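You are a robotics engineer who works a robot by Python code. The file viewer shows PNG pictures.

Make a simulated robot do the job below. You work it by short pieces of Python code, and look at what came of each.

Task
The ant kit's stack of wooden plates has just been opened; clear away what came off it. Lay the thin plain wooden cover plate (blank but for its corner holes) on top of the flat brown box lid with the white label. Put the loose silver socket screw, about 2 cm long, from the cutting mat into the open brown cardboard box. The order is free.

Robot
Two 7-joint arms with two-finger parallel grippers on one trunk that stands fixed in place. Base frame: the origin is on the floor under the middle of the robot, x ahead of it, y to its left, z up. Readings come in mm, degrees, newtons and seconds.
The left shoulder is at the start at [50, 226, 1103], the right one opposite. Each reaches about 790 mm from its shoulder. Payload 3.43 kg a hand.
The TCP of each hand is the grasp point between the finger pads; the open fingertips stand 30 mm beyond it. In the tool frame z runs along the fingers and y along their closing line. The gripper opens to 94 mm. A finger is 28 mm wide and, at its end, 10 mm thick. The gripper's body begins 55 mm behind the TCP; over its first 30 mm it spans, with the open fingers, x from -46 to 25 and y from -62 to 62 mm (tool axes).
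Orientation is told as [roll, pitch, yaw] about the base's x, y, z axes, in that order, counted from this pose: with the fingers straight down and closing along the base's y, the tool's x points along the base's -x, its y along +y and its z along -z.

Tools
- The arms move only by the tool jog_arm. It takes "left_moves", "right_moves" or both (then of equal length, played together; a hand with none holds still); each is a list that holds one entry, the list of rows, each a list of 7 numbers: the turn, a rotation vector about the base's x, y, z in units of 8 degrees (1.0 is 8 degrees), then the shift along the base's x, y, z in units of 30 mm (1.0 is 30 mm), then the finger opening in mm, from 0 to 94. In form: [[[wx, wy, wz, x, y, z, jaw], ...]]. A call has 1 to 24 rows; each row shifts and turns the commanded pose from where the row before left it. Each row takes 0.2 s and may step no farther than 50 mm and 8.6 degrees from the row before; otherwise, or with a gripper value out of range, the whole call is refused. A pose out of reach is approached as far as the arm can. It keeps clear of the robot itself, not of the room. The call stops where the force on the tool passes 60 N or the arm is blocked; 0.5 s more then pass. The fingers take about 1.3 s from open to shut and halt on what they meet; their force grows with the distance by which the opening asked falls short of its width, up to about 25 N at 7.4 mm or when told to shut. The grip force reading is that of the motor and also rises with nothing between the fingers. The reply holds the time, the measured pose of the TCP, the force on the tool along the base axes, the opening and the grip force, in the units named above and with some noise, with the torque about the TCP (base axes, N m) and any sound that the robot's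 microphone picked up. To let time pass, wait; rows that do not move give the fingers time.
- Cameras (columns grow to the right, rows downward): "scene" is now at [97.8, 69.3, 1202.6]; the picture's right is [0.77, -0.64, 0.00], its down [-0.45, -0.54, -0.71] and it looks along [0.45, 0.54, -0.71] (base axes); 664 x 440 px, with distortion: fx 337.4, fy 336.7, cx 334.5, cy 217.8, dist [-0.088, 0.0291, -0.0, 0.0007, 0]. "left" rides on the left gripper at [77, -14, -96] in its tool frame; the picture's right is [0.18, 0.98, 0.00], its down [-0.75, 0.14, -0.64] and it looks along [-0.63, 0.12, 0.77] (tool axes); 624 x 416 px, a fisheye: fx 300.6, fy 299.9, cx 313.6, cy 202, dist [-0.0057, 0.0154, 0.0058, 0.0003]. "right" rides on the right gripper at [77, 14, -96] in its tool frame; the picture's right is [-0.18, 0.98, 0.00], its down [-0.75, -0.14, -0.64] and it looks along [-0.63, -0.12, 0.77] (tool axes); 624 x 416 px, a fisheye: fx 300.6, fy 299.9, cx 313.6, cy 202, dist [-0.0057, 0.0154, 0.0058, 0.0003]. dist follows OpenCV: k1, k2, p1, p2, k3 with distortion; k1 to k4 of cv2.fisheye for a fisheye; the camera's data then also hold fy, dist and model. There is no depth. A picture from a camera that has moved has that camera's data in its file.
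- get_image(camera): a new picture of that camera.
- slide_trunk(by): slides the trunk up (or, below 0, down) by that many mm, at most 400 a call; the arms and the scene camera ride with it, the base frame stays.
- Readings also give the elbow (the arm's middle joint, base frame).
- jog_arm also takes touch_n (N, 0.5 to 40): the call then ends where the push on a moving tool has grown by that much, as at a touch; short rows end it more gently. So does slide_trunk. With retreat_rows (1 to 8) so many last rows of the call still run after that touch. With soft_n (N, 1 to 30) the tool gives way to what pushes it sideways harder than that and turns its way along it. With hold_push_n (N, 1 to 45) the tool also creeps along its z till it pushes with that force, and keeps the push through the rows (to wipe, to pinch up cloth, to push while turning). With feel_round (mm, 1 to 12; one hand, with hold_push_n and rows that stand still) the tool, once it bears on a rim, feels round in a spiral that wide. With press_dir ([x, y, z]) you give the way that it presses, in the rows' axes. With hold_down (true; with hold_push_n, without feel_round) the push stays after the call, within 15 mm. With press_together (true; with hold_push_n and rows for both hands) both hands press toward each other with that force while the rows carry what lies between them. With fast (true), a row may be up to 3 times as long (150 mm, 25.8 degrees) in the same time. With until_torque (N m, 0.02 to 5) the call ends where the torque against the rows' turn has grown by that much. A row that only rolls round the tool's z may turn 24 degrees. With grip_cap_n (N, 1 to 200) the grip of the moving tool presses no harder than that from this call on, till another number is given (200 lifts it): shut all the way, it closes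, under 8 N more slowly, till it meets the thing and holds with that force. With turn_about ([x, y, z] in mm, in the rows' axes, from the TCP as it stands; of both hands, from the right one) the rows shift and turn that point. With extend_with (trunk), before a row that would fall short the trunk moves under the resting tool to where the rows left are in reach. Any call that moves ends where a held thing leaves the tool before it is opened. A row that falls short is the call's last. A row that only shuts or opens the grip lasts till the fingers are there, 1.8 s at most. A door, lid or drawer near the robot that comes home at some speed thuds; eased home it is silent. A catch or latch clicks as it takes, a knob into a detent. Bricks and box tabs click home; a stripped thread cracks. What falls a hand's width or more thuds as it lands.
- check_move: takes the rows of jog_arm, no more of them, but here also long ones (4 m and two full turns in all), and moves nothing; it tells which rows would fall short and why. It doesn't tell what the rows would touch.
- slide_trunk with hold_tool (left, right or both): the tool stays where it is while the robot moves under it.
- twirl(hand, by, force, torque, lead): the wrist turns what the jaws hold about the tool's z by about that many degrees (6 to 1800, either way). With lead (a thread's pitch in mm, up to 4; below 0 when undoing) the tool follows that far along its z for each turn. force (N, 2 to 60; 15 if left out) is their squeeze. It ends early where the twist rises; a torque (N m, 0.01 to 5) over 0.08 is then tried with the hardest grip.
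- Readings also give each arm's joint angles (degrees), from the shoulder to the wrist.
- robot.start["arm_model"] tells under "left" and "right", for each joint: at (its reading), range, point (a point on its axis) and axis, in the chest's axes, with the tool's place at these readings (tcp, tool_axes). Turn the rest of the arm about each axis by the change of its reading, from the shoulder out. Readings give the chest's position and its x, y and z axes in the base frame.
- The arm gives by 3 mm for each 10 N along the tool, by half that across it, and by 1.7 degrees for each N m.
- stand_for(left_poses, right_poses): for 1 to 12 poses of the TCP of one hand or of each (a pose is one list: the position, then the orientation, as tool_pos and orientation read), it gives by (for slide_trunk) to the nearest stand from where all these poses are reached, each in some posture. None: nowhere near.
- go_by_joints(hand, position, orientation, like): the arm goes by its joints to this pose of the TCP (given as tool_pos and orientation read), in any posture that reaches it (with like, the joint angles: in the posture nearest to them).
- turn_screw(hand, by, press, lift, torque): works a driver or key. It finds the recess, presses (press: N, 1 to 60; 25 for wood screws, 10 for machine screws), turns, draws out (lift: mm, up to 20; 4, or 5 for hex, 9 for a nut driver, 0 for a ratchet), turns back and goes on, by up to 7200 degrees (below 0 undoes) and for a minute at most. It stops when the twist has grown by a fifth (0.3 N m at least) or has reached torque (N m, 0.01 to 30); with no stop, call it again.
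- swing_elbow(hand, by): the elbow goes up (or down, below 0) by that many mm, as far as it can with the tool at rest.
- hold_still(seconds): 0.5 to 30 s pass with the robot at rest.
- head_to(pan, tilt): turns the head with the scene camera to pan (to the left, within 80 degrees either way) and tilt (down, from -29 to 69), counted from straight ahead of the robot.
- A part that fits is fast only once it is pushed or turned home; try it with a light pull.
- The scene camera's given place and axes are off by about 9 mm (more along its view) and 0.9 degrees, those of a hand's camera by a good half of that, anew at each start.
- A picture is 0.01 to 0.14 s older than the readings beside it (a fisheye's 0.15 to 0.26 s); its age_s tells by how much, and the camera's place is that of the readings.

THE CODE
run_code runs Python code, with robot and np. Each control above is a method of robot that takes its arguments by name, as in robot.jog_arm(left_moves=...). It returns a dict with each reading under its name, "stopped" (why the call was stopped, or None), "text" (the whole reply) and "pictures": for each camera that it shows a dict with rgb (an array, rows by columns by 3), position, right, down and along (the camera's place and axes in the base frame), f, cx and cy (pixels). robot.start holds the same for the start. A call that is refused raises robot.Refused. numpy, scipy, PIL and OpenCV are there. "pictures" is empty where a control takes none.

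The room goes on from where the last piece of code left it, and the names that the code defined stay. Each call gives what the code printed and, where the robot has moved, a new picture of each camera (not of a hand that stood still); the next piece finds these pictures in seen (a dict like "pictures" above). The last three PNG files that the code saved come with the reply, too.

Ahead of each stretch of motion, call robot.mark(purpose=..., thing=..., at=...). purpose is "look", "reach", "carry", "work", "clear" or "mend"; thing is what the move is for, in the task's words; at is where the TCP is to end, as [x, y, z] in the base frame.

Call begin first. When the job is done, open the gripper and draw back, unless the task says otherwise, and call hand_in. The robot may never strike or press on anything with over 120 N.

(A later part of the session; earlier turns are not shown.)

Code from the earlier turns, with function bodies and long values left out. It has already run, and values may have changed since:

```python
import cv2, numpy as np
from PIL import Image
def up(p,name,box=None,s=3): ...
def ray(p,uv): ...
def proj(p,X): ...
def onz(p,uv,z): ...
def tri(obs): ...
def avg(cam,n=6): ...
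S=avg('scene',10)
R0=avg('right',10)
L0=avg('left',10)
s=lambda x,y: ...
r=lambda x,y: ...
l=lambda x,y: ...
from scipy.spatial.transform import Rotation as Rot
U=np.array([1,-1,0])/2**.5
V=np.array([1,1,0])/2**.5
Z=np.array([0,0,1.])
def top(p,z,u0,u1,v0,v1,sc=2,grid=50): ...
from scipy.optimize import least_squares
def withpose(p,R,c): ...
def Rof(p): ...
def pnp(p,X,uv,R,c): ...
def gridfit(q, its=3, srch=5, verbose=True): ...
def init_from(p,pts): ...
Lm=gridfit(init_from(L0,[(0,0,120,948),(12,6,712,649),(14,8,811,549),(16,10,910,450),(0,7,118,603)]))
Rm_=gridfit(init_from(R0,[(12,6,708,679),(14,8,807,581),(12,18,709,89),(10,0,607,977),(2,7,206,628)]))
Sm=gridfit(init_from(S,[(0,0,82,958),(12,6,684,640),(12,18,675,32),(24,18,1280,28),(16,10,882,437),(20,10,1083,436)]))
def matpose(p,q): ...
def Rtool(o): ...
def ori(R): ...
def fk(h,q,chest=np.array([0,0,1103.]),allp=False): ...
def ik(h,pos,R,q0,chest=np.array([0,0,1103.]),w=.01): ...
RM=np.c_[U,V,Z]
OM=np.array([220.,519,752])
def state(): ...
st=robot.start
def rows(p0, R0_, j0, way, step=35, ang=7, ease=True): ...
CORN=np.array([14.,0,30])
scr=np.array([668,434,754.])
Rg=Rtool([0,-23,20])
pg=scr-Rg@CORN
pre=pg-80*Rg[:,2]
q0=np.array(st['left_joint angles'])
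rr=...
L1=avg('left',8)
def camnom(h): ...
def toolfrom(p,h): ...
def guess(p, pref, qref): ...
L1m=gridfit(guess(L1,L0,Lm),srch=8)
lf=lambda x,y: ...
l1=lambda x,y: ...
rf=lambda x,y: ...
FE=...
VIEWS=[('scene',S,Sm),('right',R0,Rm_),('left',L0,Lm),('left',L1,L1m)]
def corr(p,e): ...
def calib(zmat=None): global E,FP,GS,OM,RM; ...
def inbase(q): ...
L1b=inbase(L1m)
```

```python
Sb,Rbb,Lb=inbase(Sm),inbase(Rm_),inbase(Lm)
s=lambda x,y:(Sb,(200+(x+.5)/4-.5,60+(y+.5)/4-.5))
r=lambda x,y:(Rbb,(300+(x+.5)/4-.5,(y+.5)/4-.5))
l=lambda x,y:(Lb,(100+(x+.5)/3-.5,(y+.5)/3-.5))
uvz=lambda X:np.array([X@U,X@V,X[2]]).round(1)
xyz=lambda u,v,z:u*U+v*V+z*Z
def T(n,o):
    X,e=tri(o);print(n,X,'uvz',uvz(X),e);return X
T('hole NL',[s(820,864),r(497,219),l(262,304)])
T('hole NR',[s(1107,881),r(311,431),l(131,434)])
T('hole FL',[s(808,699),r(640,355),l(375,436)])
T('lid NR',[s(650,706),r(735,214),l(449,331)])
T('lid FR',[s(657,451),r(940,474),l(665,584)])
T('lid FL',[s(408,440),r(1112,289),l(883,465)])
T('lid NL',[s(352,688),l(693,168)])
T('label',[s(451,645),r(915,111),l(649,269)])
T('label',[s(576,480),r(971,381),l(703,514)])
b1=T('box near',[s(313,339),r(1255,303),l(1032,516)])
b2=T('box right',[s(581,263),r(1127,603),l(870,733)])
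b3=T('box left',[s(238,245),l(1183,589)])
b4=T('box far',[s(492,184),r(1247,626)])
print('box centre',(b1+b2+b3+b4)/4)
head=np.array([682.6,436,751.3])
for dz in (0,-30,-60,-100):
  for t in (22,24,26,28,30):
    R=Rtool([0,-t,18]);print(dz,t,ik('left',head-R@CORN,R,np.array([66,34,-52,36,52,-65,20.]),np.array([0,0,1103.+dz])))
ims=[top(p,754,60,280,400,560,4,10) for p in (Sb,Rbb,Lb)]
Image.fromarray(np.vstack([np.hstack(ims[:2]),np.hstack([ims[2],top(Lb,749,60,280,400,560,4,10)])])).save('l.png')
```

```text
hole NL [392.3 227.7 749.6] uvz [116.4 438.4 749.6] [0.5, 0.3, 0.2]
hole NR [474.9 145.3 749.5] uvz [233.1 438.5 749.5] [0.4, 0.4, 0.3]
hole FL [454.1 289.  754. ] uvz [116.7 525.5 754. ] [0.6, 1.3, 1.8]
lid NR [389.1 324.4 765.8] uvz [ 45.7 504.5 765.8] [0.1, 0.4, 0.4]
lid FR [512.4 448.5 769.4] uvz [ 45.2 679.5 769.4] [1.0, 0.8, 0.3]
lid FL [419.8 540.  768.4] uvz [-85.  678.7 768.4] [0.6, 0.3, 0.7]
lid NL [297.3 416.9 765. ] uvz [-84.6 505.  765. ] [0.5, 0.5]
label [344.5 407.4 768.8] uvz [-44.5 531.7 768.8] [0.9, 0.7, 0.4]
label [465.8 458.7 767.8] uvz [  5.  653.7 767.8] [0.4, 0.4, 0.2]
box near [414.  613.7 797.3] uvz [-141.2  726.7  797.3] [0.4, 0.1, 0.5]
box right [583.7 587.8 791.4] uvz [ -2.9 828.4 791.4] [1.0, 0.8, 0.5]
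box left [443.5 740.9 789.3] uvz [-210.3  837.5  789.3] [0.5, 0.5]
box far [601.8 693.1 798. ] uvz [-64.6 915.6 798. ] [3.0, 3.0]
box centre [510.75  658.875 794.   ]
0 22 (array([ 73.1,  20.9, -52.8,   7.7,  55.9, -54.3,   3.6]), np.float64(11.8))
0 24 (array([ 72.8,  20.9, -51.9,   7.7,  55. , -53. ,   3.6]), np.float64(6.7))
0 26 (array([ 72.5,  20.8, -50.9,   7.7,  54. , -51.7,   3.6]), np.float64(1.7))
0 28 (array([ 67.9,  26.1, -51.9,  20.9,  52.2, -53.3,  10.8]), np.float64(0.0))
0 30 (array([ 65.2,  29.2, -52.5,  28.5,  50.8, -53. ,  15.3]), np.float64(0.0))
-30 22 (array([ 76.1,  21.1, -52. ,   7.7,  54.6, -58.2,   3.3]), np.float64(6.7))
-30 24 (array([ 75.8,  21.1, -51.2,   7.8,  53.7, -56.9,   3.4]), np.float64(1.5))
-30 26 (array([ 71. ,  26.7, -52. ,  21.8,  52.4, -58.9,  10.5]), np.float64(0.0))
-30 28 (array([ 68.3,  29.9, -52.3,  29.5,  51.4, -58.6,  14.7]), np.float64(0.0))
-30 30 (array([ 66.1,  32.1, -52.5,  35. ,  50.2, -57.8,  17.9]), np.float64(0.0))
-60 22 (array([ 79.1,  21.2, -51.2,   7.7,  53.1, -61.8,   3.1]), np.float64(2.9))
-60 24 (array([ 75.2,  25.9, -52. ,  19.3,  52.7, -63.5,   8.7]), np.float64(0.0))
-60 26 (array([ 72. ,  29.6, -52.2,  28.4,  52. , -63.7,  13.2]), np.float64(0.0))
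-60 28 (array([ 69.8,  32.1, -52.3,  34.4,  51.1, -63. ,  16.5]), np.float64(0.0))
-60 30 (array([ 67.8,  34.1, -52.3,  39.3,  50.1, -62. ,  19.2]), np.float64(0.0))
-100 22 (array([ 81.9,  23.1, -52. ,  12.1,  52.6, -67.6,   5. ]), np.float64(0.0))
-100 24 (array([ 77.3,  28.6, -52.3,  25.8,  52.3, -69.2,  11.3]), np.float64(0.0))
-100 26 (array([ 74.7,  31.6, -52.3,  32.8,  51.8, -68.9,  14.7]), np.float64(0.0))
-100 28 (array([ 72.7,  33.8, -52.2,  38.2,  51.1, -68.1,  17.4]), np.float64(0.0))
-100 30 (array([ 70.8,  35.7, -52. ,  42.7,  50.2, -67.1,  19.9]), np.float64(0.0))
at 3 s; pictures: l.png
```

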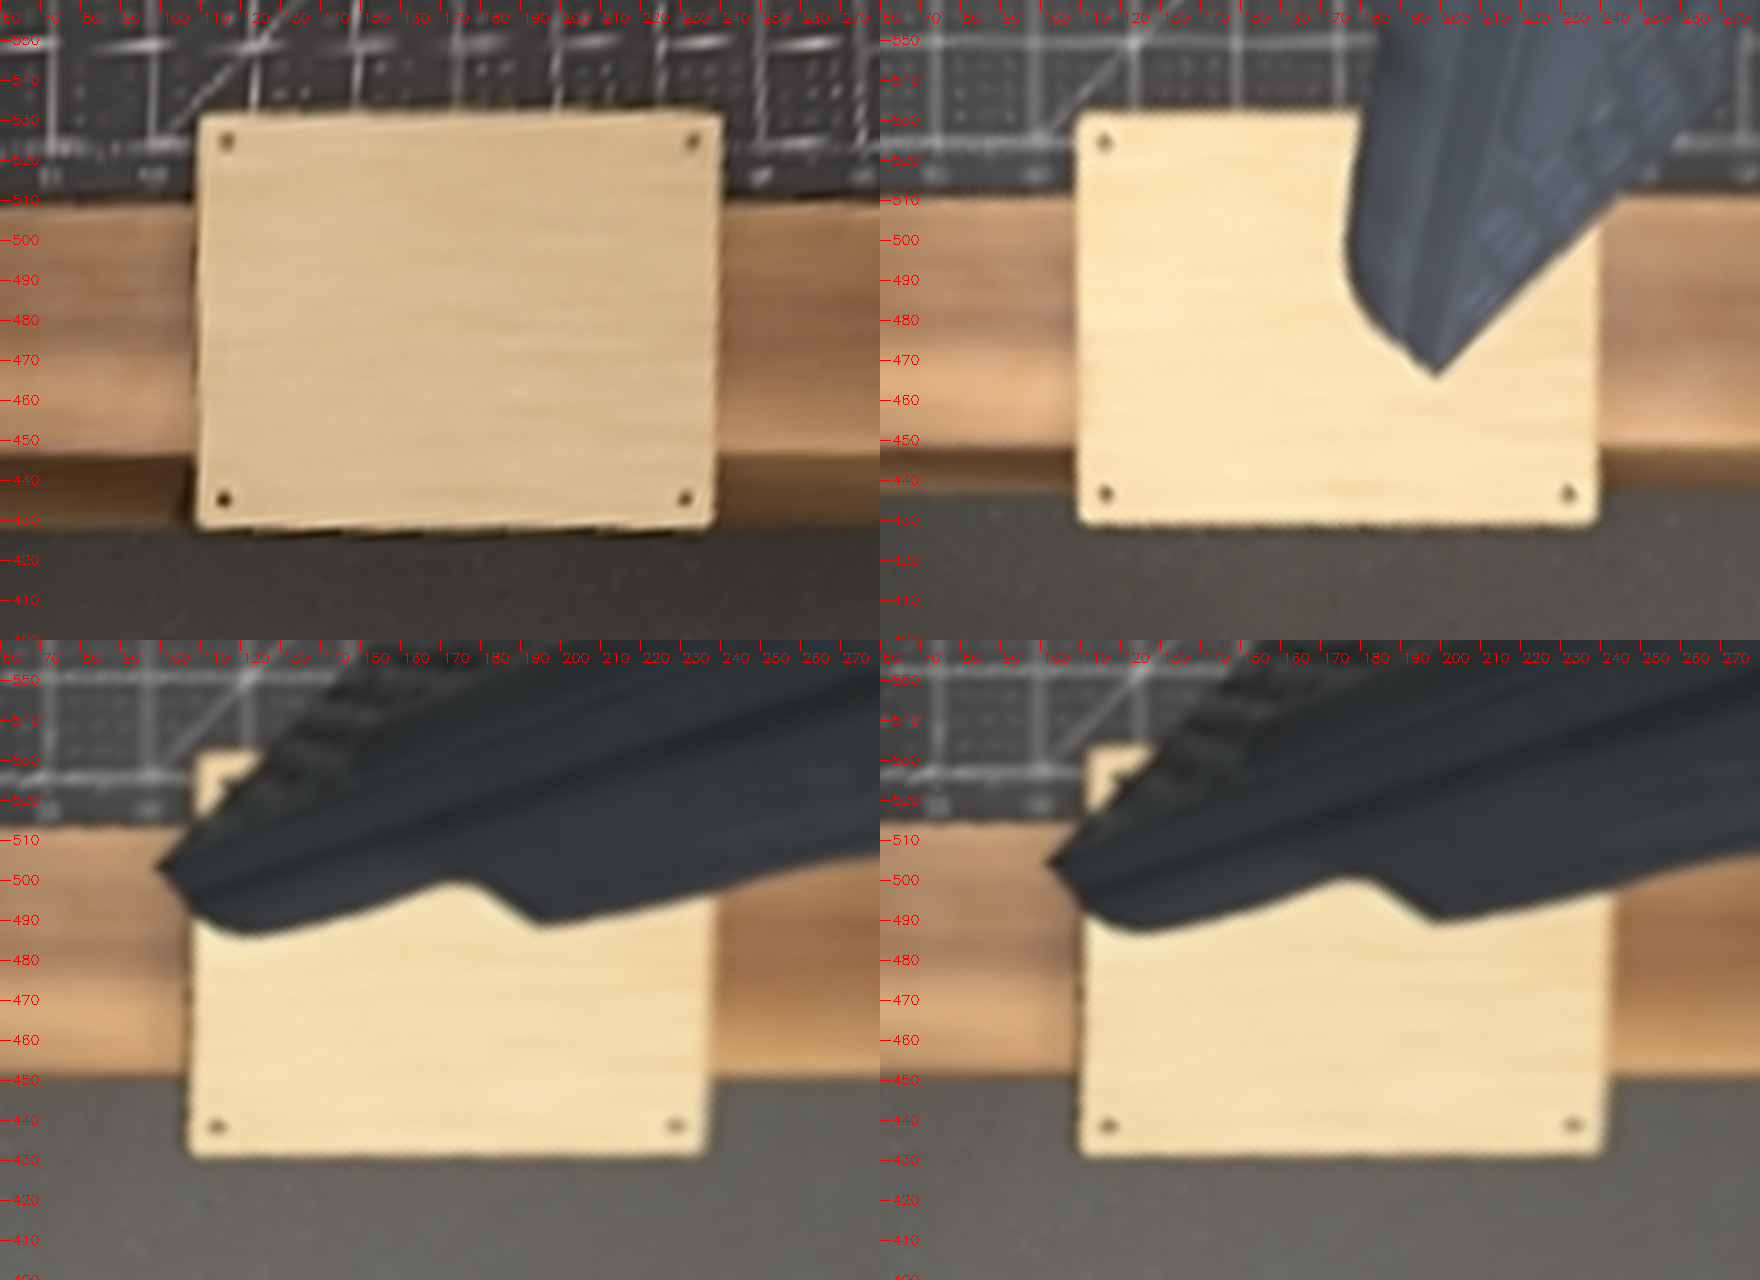

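```python
def Rside(up_,pitch=0,yaw=0):
    z=V;y=Z*up_;R=np.c_[np.cross(y,z),y,z]
    return Rot.from_rotvec(Z*yaw,degrees=True).as_matrix()@Rot.from_rotvec(-U*pitch,degrees=True).as_matrix()@R
pose=lambda p,R:[float(x) for x in [*p,*ori(R)]]
rng=np.random.default_rng(0)
for h in ('left','right'):
    for u_ in (1,-1):
        ps=[(xyz(175,370,750),Rside(u_,-2)),(xyz(175,417,750),Rside(u_,-2)),(xyz(100,440,810),Rside(u_,0)),(xyz(-20,470,772),Rside(u_,3)),(xyz(-20,440,774),Rside(u_,3))]
        print(h,u_,ori(ps[0][1]).round(),robot.stand_for(**{h+'_poses':[pose(*p) for p in ps]})['text'],[robot.stand_for(**{h+'_poses':[pose(*p)]})['text'] for p in ps])
        for dz in (0,-70):
            q=np.array([20,30,0,90,0,0,0.])
            for p in ps:
                q,e=ik(h,*p,q,np.array([0,0,1103.+dz]));print('   ',dz,q,e,fk(h,q,np.array([0,0,1103.+dz]),True)[2][3].round())
```

```text
left 1 [ 92.   0. -45.] by: 0.0 ['by: 0.0', 'by: 0.0', 'by: 0.0', 'by: 0.0', 'by: 0.0']
    0 [ -3.3  -0.6 -44.6  84.9 -94.7 -90.1   7. ] 0.0 [ 47. 208. 799.]
    0 [ -0.1   2.3 -40.9  84.7 -90.8 -86.    7.1] 0.0 [ 65. 225. 799.]
    0 [ -9.8  14.  -36.1 110.7 -84.1 -83.5  -4.5] 0.0 [ 15. 288. 807.]
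    0 [-26.6  30.  -25.4 116.6 -76.5 -79.1  10.4] 0.0 [-54. 370. 856.]
    0 [-29.   28.2 -28.3 118.5 -80.6 -81.7  10.1] 0.0 [-67. 361. 856.]
    -70 [ -6.3  -2.4 -42.3  99.5 -97.6 -86.1  -6.3] 0.0 [ 31. 199. 730.]
    -70 [ -2.9   0.3 -37.4  99.3 -92.6 -82.1  -6.5] 0.0 [ 50. 215. 729.]
    -70 [-10.7   9.2 -32.  122.9 -84.2 -79.5 -19.3] 0.0 [ 11. 264. 733.]
    -70 [-31.2  24.6 -16.5 130.9 -74.7 -73.2  -4.3] 0.0 [-78. 347. 785.]
    -70 [-34.1  22.8 -20.5 132.9 -80.1 -75.3  -3.9] 0.0 [-93. 337. 788.]
left -1 [-92.   0. 135.] by: -100.0 ['by: -100.0', 'by: -100.0', 'by: 0.0', 'by: 0.0', 'by: 0.0']
    0 [-16.9 -23.  -17.3  84.9  53.8  64.9  16.5] 0.0 [-12. 101. 832.]
    0 [-11.9 -20.9 -12.6  84.7  57.3  60.2  15.1] 0.0 [ 11. 113. 823.]
    0 [-23.7 -20.4  -8.8 110.7  66.6  45.7   1.8] 0.0 [-46. 117. 835.]
    0 [-34.1 -10.4   4.2 116.6  77.6  36.8   9.9] 0.0 [-101.  172.  844.]
    0 [-3.880e+01 -1.090e+01 -1.000e-01  1.185e+02  7.320e+01  4.020e+01
  1.310e+01] 0.0 [-121.  168.  858.]
    -70 [-19.8 -23.  -23.4  99.6  59.   62.3   2.3] 0.0 [-26. 100. 767.]
    -70 [-14.4 -21.7 -17.3  99.3  63.6  57.3   0.2] 0.0 [ -1. 108. 757.]
    -70 [-23.4 -21.3 -13.6 122.9  76.7  45.5 -16.8] 0.0 [-44. 111. 767.]
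    -70 [-35.6 -11.    2.5 130.9  93.7  36.7 -11.6] 0.0 [-108.  169.  779.]
    -70 [-41.1 -11.5  -2.5 132.9  86.3  39.3  -6.2] 0.0 [-131.  164.  796.]
right 1 [ 92.   0. -45.] by: None ['by: 0.0', 'by: 0.0', 'by: None', 'by: None', 'by: None']
    0 [  1.4   2.2 -51.6  83.9  37.6  11.   55.1] 0.0 [  70. -222.  799.]
    0 [  8.3  -4.  -52.5  73.4  38.   12.4  56.6] 0.0 [ 106. -189.  806.]
    0 [ 11.8  -9.2 -64.2  79.7 105.2  20.   -9. ] 0.0 [ 119. -159.  814.]
    0 [ 23.5 -23.  -90.   56.5 107.6  39.1  11. ] 13.4 [158. -89. 854.]
    0 [ 20.4 -21.3 -91.2  60.4 106.7  43.1   8.8] 0.0 [146. -97. 844.]
    -70 [ -7.2  -4.7 -41.3  98.5  42.9  -6.5  39.2] 0.0 [  27. -188.  732.]
    -70 [ -0.2 -10.3 -41.3  88.6  43.2  -5.1  39.2] 0.0 [  64. -158.  736.]
    -70 [ -5.6 -23.  -46.   91.5  -8.4 -13.9  78.2] 0.0 [ 37. -94. 759.]
    -70 [ 24.9 -23.  -86.3  68.6 -58.5 -42.1 172. ] 5.9 [166. -89. 787.]
    -70 [ 22.2 -19.9 -88.   75.1 -59.  -45.8 169.6] 0.0 [ 156. -103.  775.]
right -1 [-92.   0. 135.] by: None ['by: 0.0', 'by: -100.0', 'by: -100.0', 'by: None', 'by: None']
    0 [ -7.2  -6.4 -37.9  83.8 -42.4  11.7 -57.5] 0.0 [  28. -180.  803.]
    0 [ -0.9 -13.3 -35.8  73.4 -42.6  13.1 -59.3] 0.0 [  62. -144.  810.]
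    0 [ -3.6 -19.9 -45.1  79.7 -44.7  -1.6 -61.8] 0.0 [  46. -109.  822.]
    0 [ 23.5 -23.  -90.   56.5 -72.4 -39.1  11. ] 13.3 [158. -89. 854.]
    0 [ 20.4 -21.2 -91.2  60.4 -73.3 -43.1   8.8] 0.0 [146. -97. 844.]
    -70 [ -0.1   2.2 -50.   98.5 -46.5  -7.  -42.5] 0.0 [  62. -222.  729.]
    -70 [  5.3  -4.7 -48.8  88.6 -46.9  -5.5 -42.5] 0.0 [  91. -186.  734.]
    -70 [  8.4 -12.6 -58.8  91.5 -42.1 -22.1 -49.3] 0.0 [ 103. -143.  745.]
    -70 [ 28.4 -23.  -90.   68.3 -56.2 -44.9  -4.6] 5.3 [179. -89. 794.]
    -70 [ 26.  -19.9 -91.5  75.1 -56.1 -48.9  -7.7] 0.0 [ 172. -103.  782.]
at 3 s; pictures: scene
```

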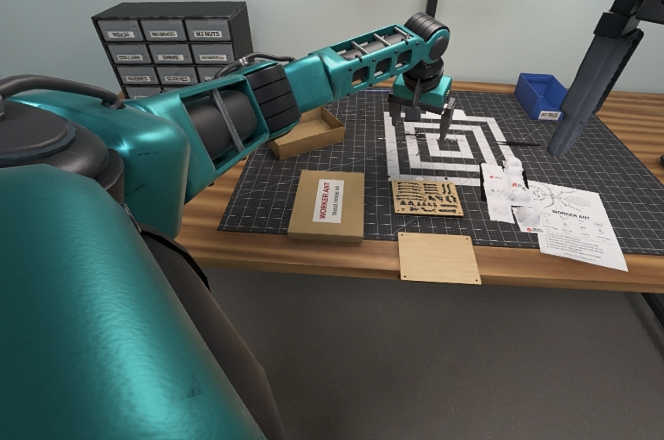

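```python
Rg=Rtool([0,-30,18]);pg=head-Rg@CORN
cp,cR=pre.copy(),Rtool([0,-23,20])
rw=rows(cp,cR,94,[(pg+[0,0,12],Rg,20),(pg+[3,1,-2],Rg,20)],step=14)
print(len(rw),robot.check_move(left_moves=[rw])['text'])
```

```text
10 every row is in reach
at 3 s; pictures: scene
```

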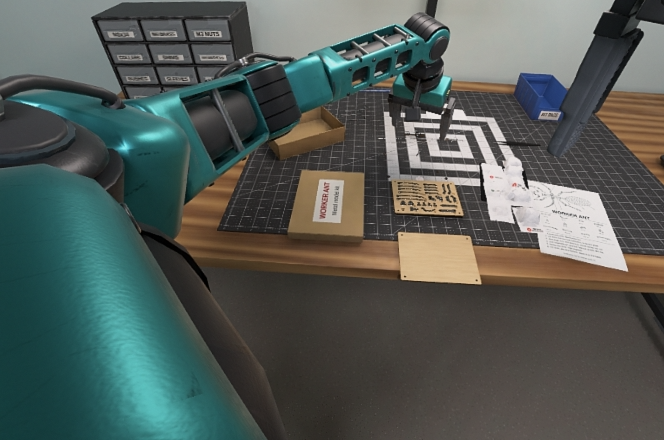

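```python
cj=94
def show(rr):
    print('stopped:',rr['stopped'])
    print('\n'.join(x for x in rr['text'].split('\n') if not x.startswith(('right','chest axes','head','trunk'))))
def go(way,step=35,ang=7,ease=True,still=0,**kw):
    global cp,cR,cj,rr
    rw=rows(cp,cR,cj,way,step,ang,ease)+[[0,0,0,0,0,0,float(way[-1][2])]]*still
    rr=robot.jog_arm(left_moves=[rw],**kw);show(rr)
    if rr['stopped']: cp,cR,cj=np.array(rr['left_tool_pos']),Rtool(rr['left_orientation']),way[-1][2]
    else: cp,cR,cj=np.array(way[-1][0],float),way[-1][1],way[-1][2]
    print('commanded',cp.round(1),ori(cR).round(1))
    return rr
mark=lambda pu,th,at:robot.mark(purpose=pu,thing=th,at=[float(x) for x in np.round(at)])
mark('reach','silver socket screw',pg)
go([(pg+[0,0,10],Rg,20)],step=14)
L2=avg('left',8)
def matguess(p,h='left'):
    c=corr(p,E[h]);return withpose(p,RM.T@Rof(c),RM.T@(c['position']-OM)/GS)
L2m=gridfit(matguess(L2));L2b=inbase(L2m)
def toolvis(pb):
    c=corr(withpose(pb,*camnom('left')),E['left']);Rt=Rof(pb)@Rof(c).T;return pb['position']-Rt@c['position'],Rt
a,b=toolvis(L2b);print('tool by mat',a.round(1),ori(b).round(2),'corner',(a+b@CORN).round(1));a,b=toolfrom(L2,'left');print('tool by cam data',a.round(1),ori(b).round(2))
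up(L2,'l.png',(250,100,390,210),10)
```

```text
stopped: None
clock: 4.9
left_tool_pos: [678.9, 434.8, 794.3]
left_orientation: [0.0, -30.1, 18.0]
left_wrist_force: [0.2, 0.4, -0.2]
left_ft_torque: [-0.01, -0.01, 0.01]
left_gripper_width: 20.3
left_finger_force: 0.1
left_joint angles: [65.1, 30.4, -51.8, 31.5, 50.0, -54.8, 16.4]
left_elbow: [302.5, 366.5, 1001.7]
left joints allow a turn about the tool's z of: [190.0, -160.0]
chest position: [0.3, -0.6, 1103.2]
commanded [679.9 435.1 794.3] [  0. -30.  18.]
pts 30 of 30 rms 0.21
tool by mat [680.5 435.8 794.6] [  0.08 -30.15  17.92] corner [683.3 436.8 761.6]
tool by cam data [679.6 436.3 795.2] [ 2.000e-02 -3.015e+01  1.796e+01]
at 5 s; pictures: scene, left, l.png
```

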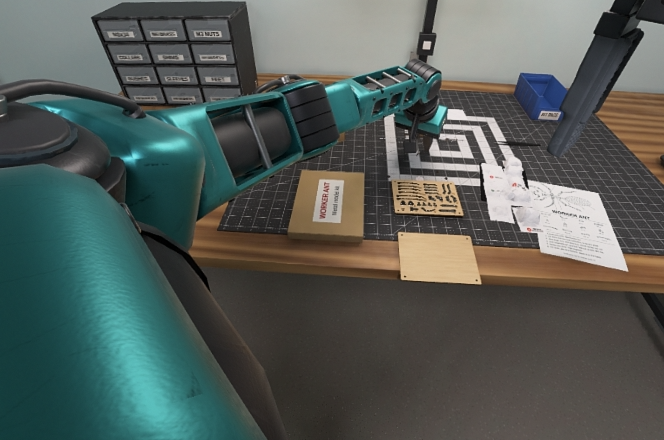

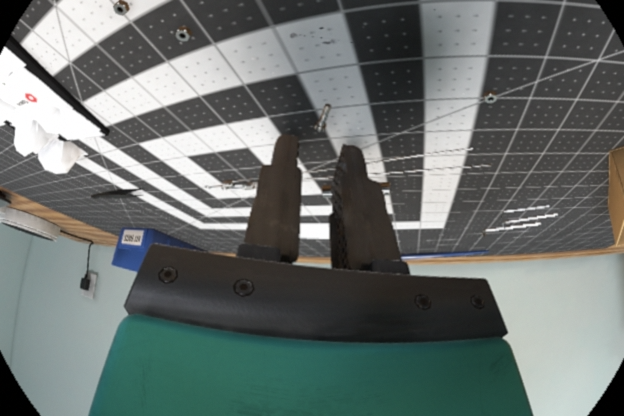

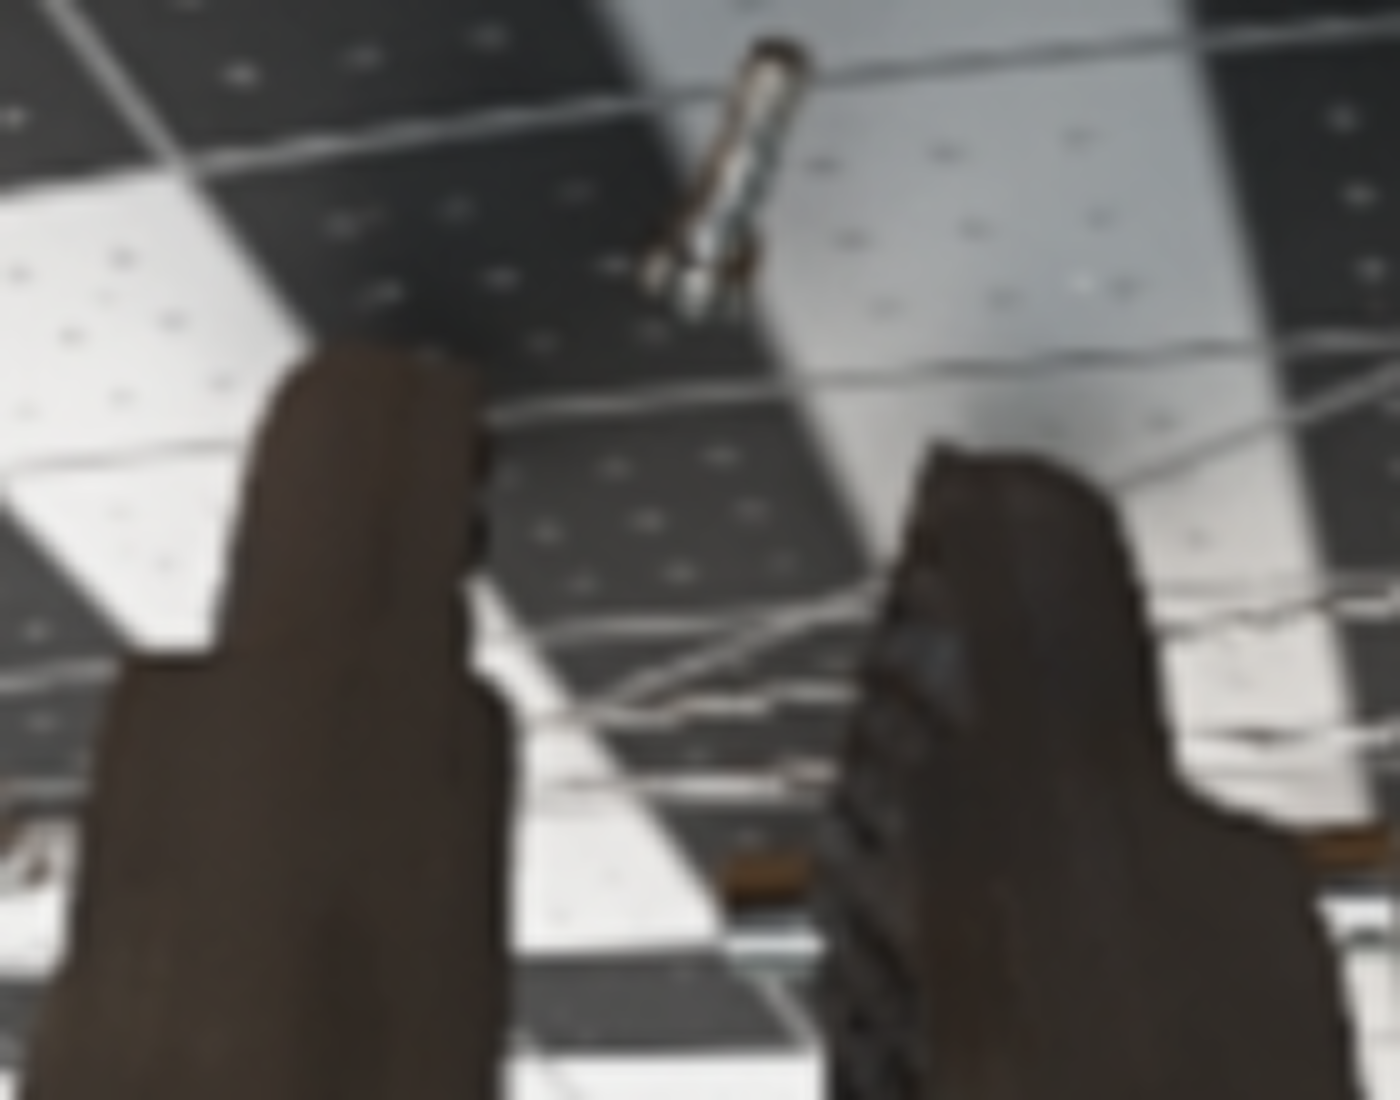

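```python
l2=lambda x,y:(250+(x+.5)/10-.5,100+(y+.5)/10-.5)
hc=onz(L2b,l2(698,275),OM[2]+2.75);tp=onz(L2b,l2(778,58),OM[2]+1.5)
print(hc,tp,np.linalg.norm(hc-tp),np.degrees(np.arctan2(*(hc-tp)[[1,0]])))
a,b=toolvis(L2b)
print((proj(L2b,[a+b@[14,-10.15,30],a+b@[14,10.15,30],a+b@[14.1,10.4,29.3]])-[249.5,99.5])*10)
print('head from corner',Rot.from_euler('z',-18,degrees=True).apply(hc-(a+b@CORN)))
```

```text
[684.16518881 435.99718027 753.69841971] [668.18181155 431.46292884 752.44841971] 16.661040927024214 15.837867326781913
[[501.71515198 371.41514187]
 [911.48614401 439.13171452]
 [918.06626788 445.06275747]]
head from corner [ 0.58161049 -1.01383051 -7.91752812]
at 5 s; pictures: none, as the robot has not moved
```

```python
d=Rot.from_euler('z',18,degrees=True).apply([-.9,-1.2,-7.5])
rw=[[0,0,0,*[float(x) for x in d/3/30],j] for j in (16,16,16)]+[[0,0,0,0,0,-.5/30,16]]*13
rr=robot.jog_arm(left_moves=[rw],touch_n=2);show(rr)
L3=avg('left',6);L3m=gridfit(matguess(L3));L3b=inbase(L3m)
a,b=toolvis(L3b);print('tool by mat',a.round(1),ori(b).round(2),'corner',(a+b@CORN).round(1))
print('head from corner',Rot.from_euler('z',-18,degrees=True).apply(hc-(a+b@CORN)))
def gam(p,g=.7): return (255*(p['rgb']/255.)**g).astype(np.uint8)
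up(gam(L3),'l.png',(250,100,390,210),10)
```

```text
stopped: stopped in row 8 (left hand): the force on the tool changed by as much as was asked; the commanded pose now lies on the row's line, as far along as the tool got
clock: 7.1
left_tool_pos: [677.9, 432.8, 786.7]
left_orientation: [0.0, -30.1, 18.0]
left_wrist_force: [0.8, 0.1, 0.4]
left_ft_torque: [-0.01, 0.04, -0.01]
left_gripper_width: 16.2
left_finger_force: 0.1
left_joint angles: [64.4, 29.8, -51.7, 30.7, 49.7, -53.8, 16.5]
left_elbow: [298.3, 363.8, 996.2]
left joints allow a turn about the tool's z of: [190.0, -160.0]
chest position: [0.3, -0.7, 1103.2]
stopped in row 8 (left hand): the force on the tool changed by as much as was asked; the commanded pose now lies on the row's line, as far along as the tool got
pts 27 of 27 rms 0.21
tool by mat [680.  433.1 785.3] [ 3.000e-02 -3.016e+01  1.788e+01] corner [682.8 434.  752.4]
head from corner [1.91271521 1.47471243 1.33161787]
at 7 s; pictures: scene, left, l.png
```

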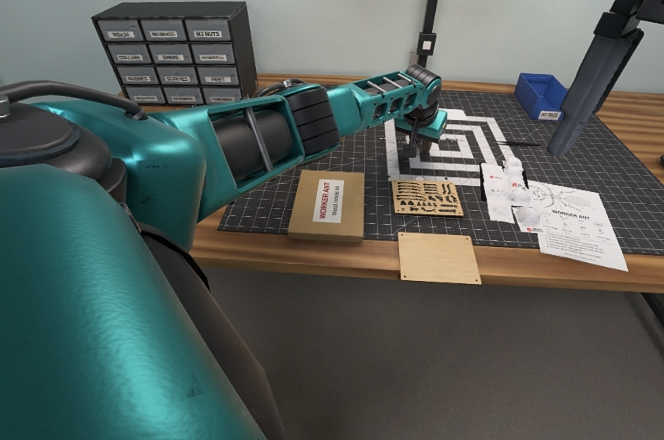

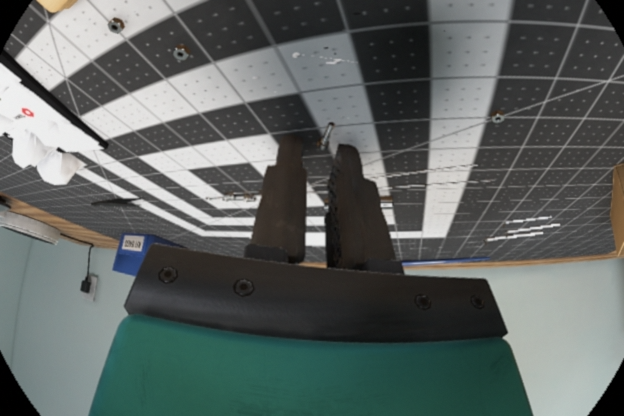

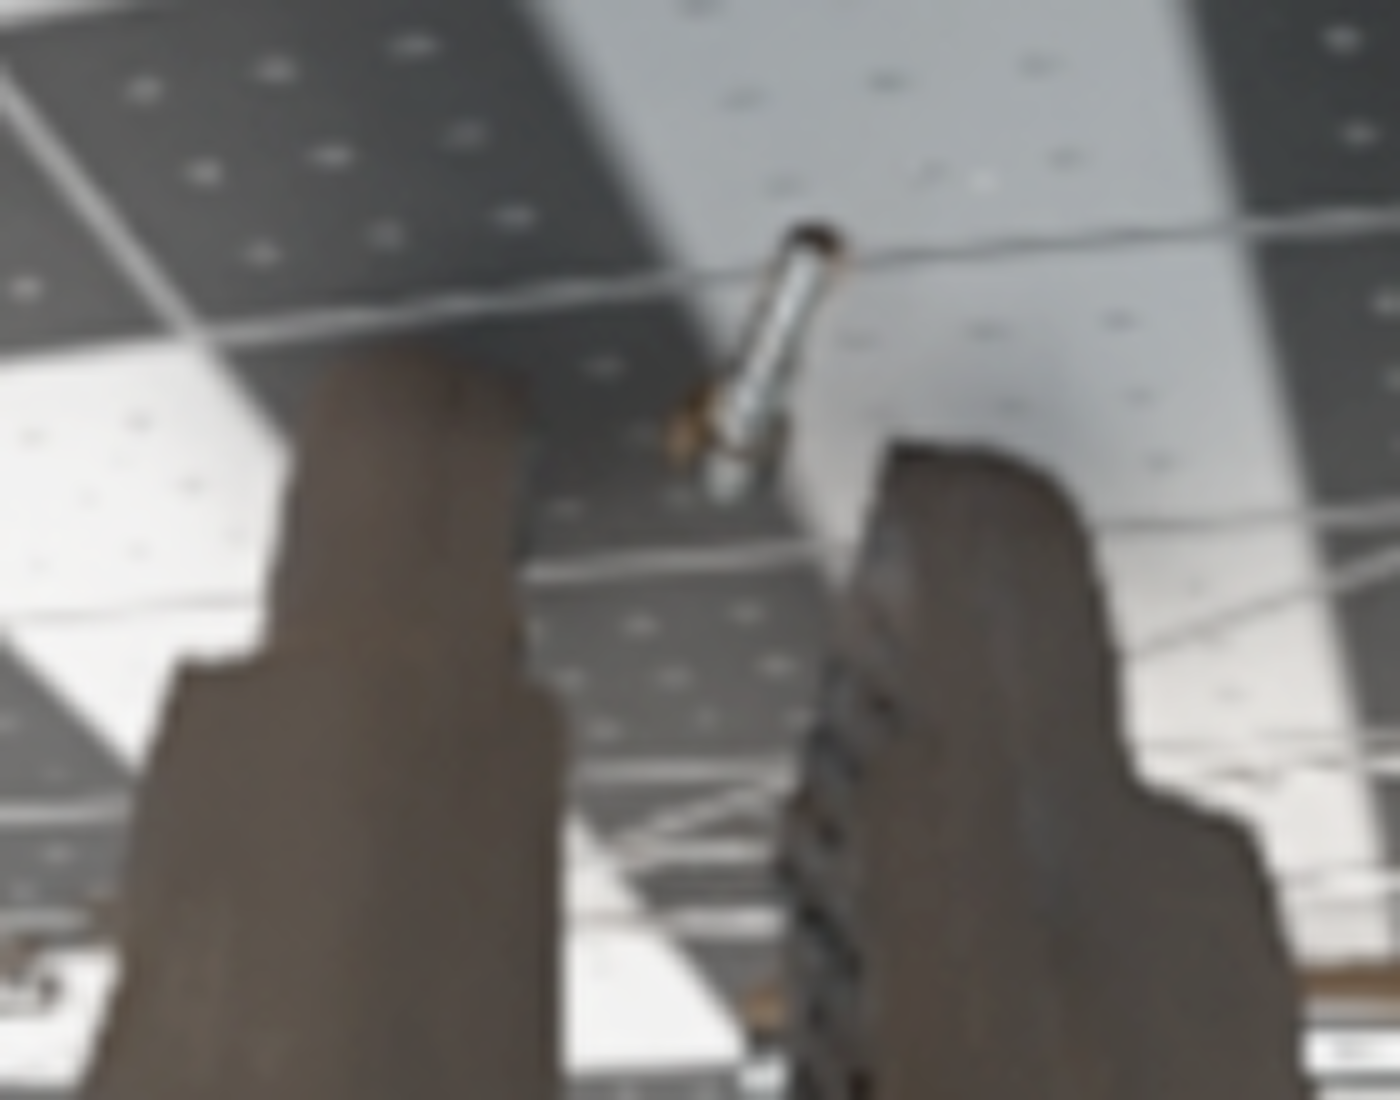

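```python
d=Rot.from_euler('z',18,degrees=True).apply([0,.7,-.9])
rr=robot.jog_arm(left_moves=[[[0,0,0,*[float(x) for x in d/30],16]]+[[0,0,0,0,0,0,16]]*4]);show(rr)
L4=avg('left',6);L4m=gridfit(matguess(L4));L4b=inbase(L4m)
a,b=toolvis(L4b);print('tool by mat',a.round(1),ori(b).round(2),'corner',(a+b@CORN).round(1))
print('head from corner',Rot.from_euler('z',-18,degrees=True).apply(hc-(a+b@CORN)))
up(gam(L4),'l.png',(250,100,390,210),10)
```

```text
stopped: None
clock: 8.2
left_tool_pos: [678.9, 434.5, 786.0]
left_orientation: [0.0, -30.1, 18.0]
left_wrist_force: [-0.5, -0.8, 2.6]
left_mean force: [-0.73, -0.37, 1.91]
left_ft_torque: [0.03, 0.02, 0.02]
left_gripper_width: 16.2
left_finger_force: 0.0
left_joint angles: [64.6, 29.6, -51.6, 29.9, 49.8, -53.5, 16.0]
left_elbow: [300.6, 363.0, 996.6]
left joints allow a turn about the tool's z of: [190.0, -160.0]
chest position: [0.1, -0.7, 1103.2]
pts 28 of 28 rms 0.25
tool by mat [680.3 433.9 785.3] [  0.11 -30.24  17.81] corner [683.1 434.9 752.3]
head from corner [1.34901076 0.75757023 1.41135079]
at 8 s; pictures: scene, l.png
```

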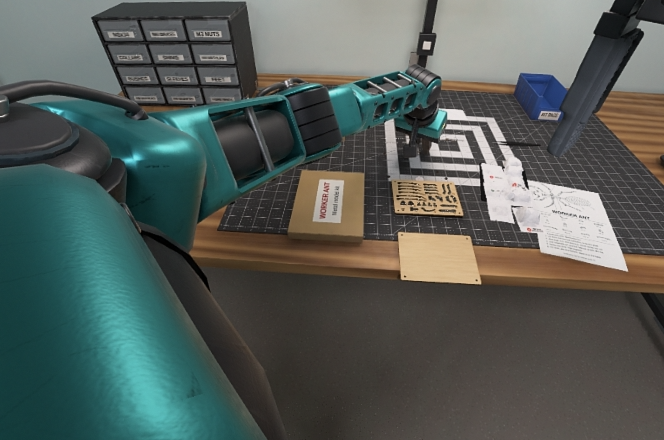

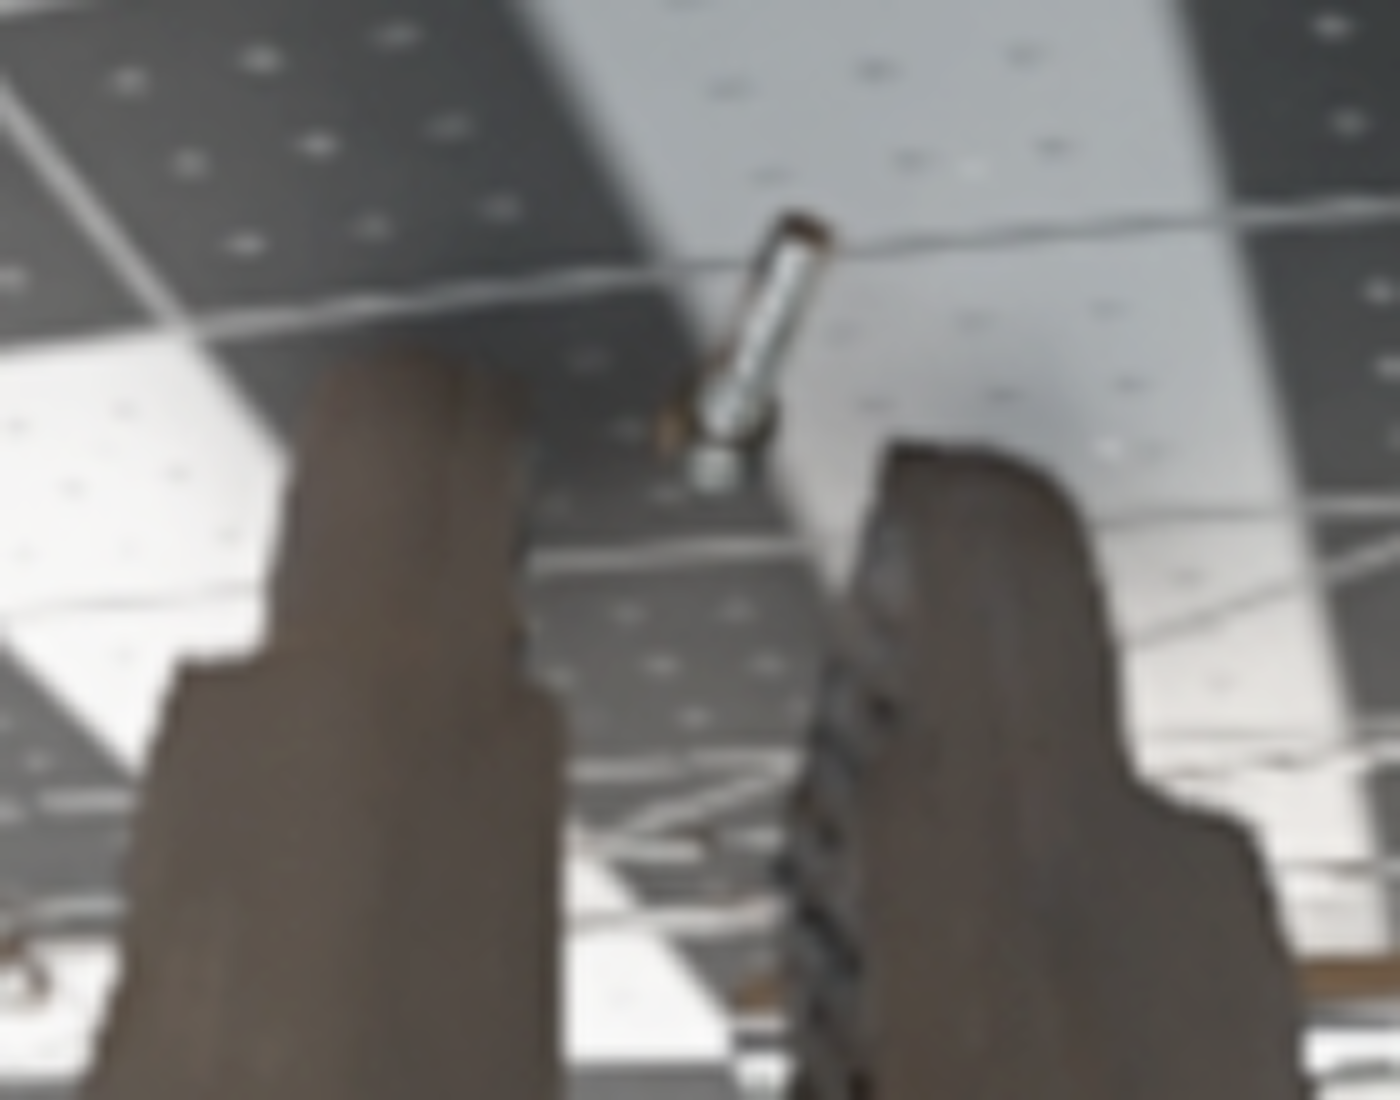

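```python
d=Rot.from_euler('z',18,degrees=True).apply([-1.0,0,.35])
rr=robot.jog_arm(left_moves=[[[0,0,0,*[float(x) for x in d/30],12],[0,0,0,0,0,0,0],[0,0,0,0,0,0,0]]],grip_cap_n=12);show(rr)
L5=avg('left',4)
up(gam(L5),'l.png',(250,100,390,210),10)
```

```text
stopped: None
clock: 9.7
left_tool_pos: [677.6, 435.7, 786.5]
left_orientation: [-0.3, -30.0, 18.2]
left_wrist_force: [1.1, 0.3, 2.2]
left_mean force: [0.1, -0.18, 2.54]
left_ft_torque: [0.03, 0.0, 0.01]
left_gripper_width: 4.8
left_finger_force: 12.9
left_joint angles: [64.5, 29.8, -51.4, 30.1, 50.1, -53.7, 15.9]
left_elbow: [301.9, 363.8, 999.1]
left joints allow a turn about the tool's z of: [190.0, -160.0]
chest position: [0.1, -0.7, 1103.2]
at 10 s; pictures: scene, left, l.png
```

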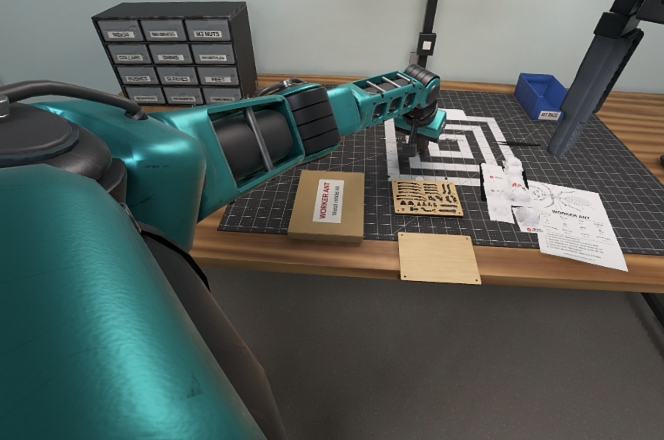

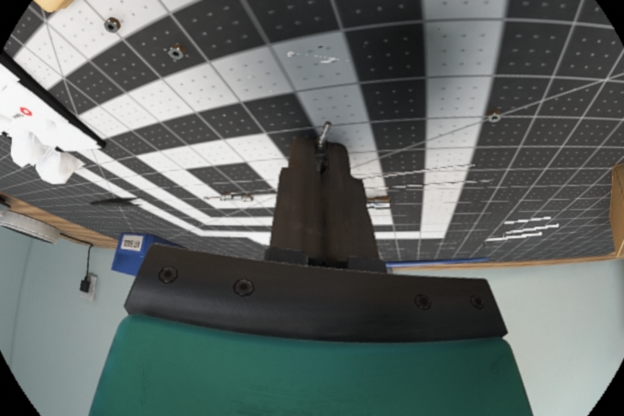

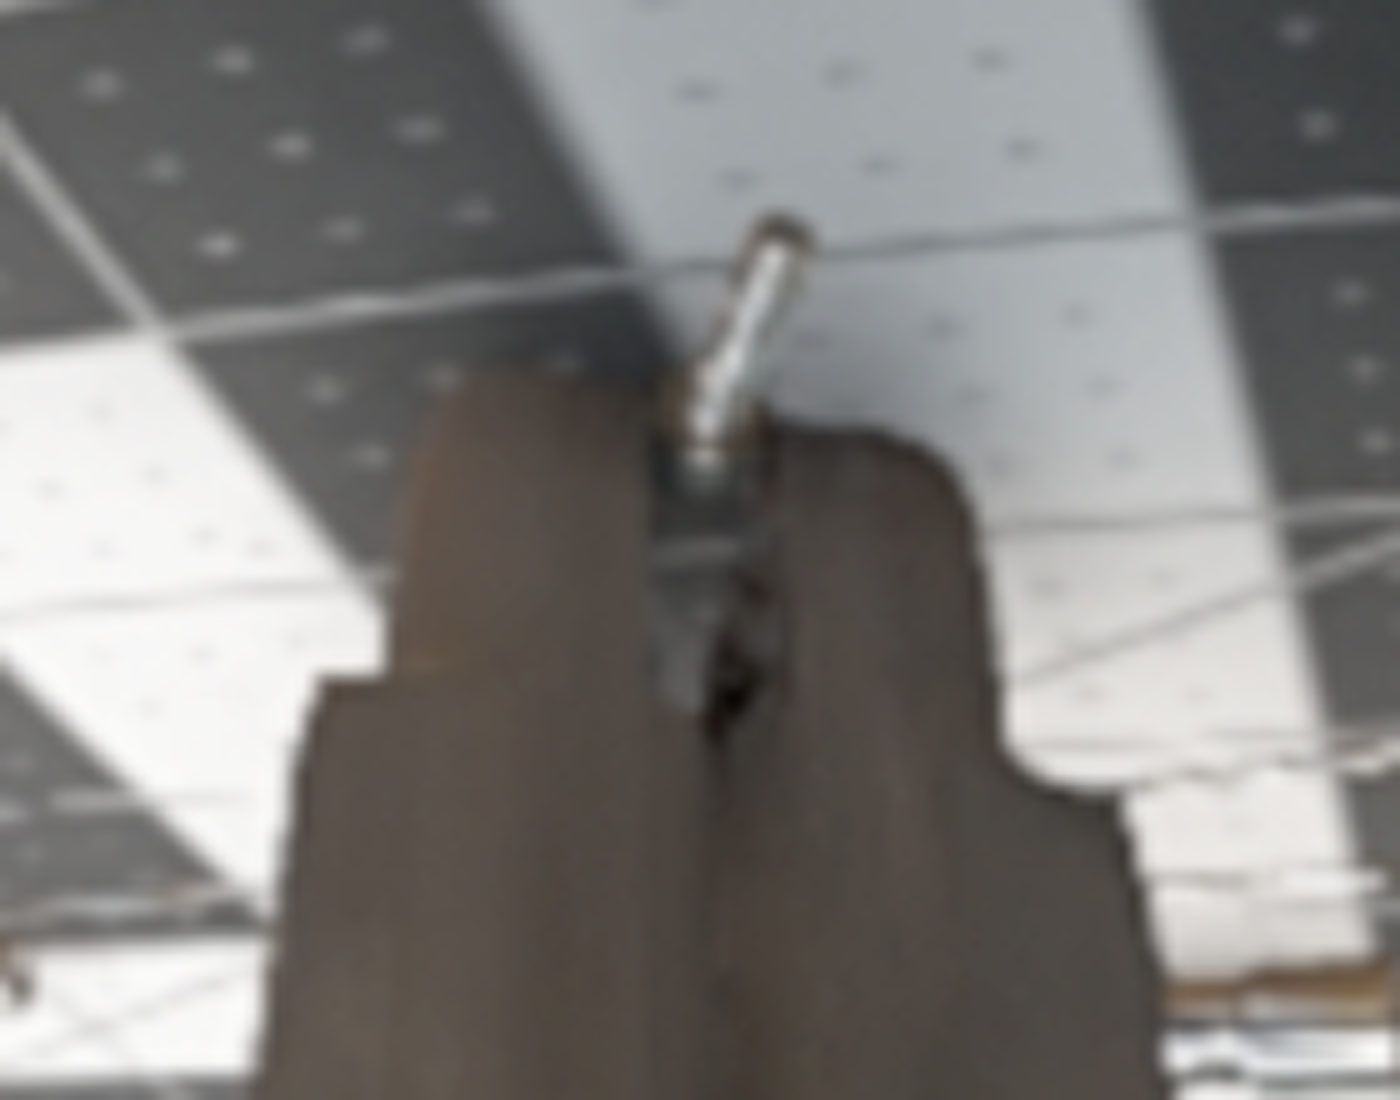

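```python
cp,cR,cj=np.array([678,434.7,785.5]),Rg,0
Rx=Rtool([0,-25,40]);pb=np.array([512,660,757.])-Rx@CORN
way=[(cp+[-2,0,20],Rg,0),(cp+[-16,12,55],Rtool([0,-29,20]),0),(cp+[-45,55,78],Rtool([0,-28,24]),0),(pb+[30,-35,72],Rtool([0,-25,37]),0),(pb+[0,0,50],Rx,0)]
c=robot.check_move(left_moves=[rows(cp,cR,cj,way+[(pb,Rx,0)],step=28)])['text'];print(c)
if c.startswith('every'):
    mark('carry','silver socket screw',pb)
    go(way,step=28)
    L6=avg('left',4);up(gam(L6),'l.png',(130,0,520,280),4)
```

```text
every row is in reach
stopped: None
clock: 13.1
left_tool_pos: [511.3, 658.2, 839.7]
left_orientation: [-0.2, -25.0, 40.0]
left_wrist_force: [-0.3, 0.5, 0.1]
left_ft_torque: [0.01, -0.01, 0.01]
left_gripper_width: 4.7
left_finger_force: 13.1
left_joint angles: [53.0, 62.8, -43.4, 49.6, 60.5, -65.7, 22.4]
left_elbow: [178.2, 489.0, 1024.7]
left joints allow a turn about the tool's z of: [190.0, -150.0]
chest position: [-0.9, 0.8, 1103.9]
commanded [512.  660.  840.1] [  0. -25.  40.]
at 13 s; pictures: scene, left, l.png
```

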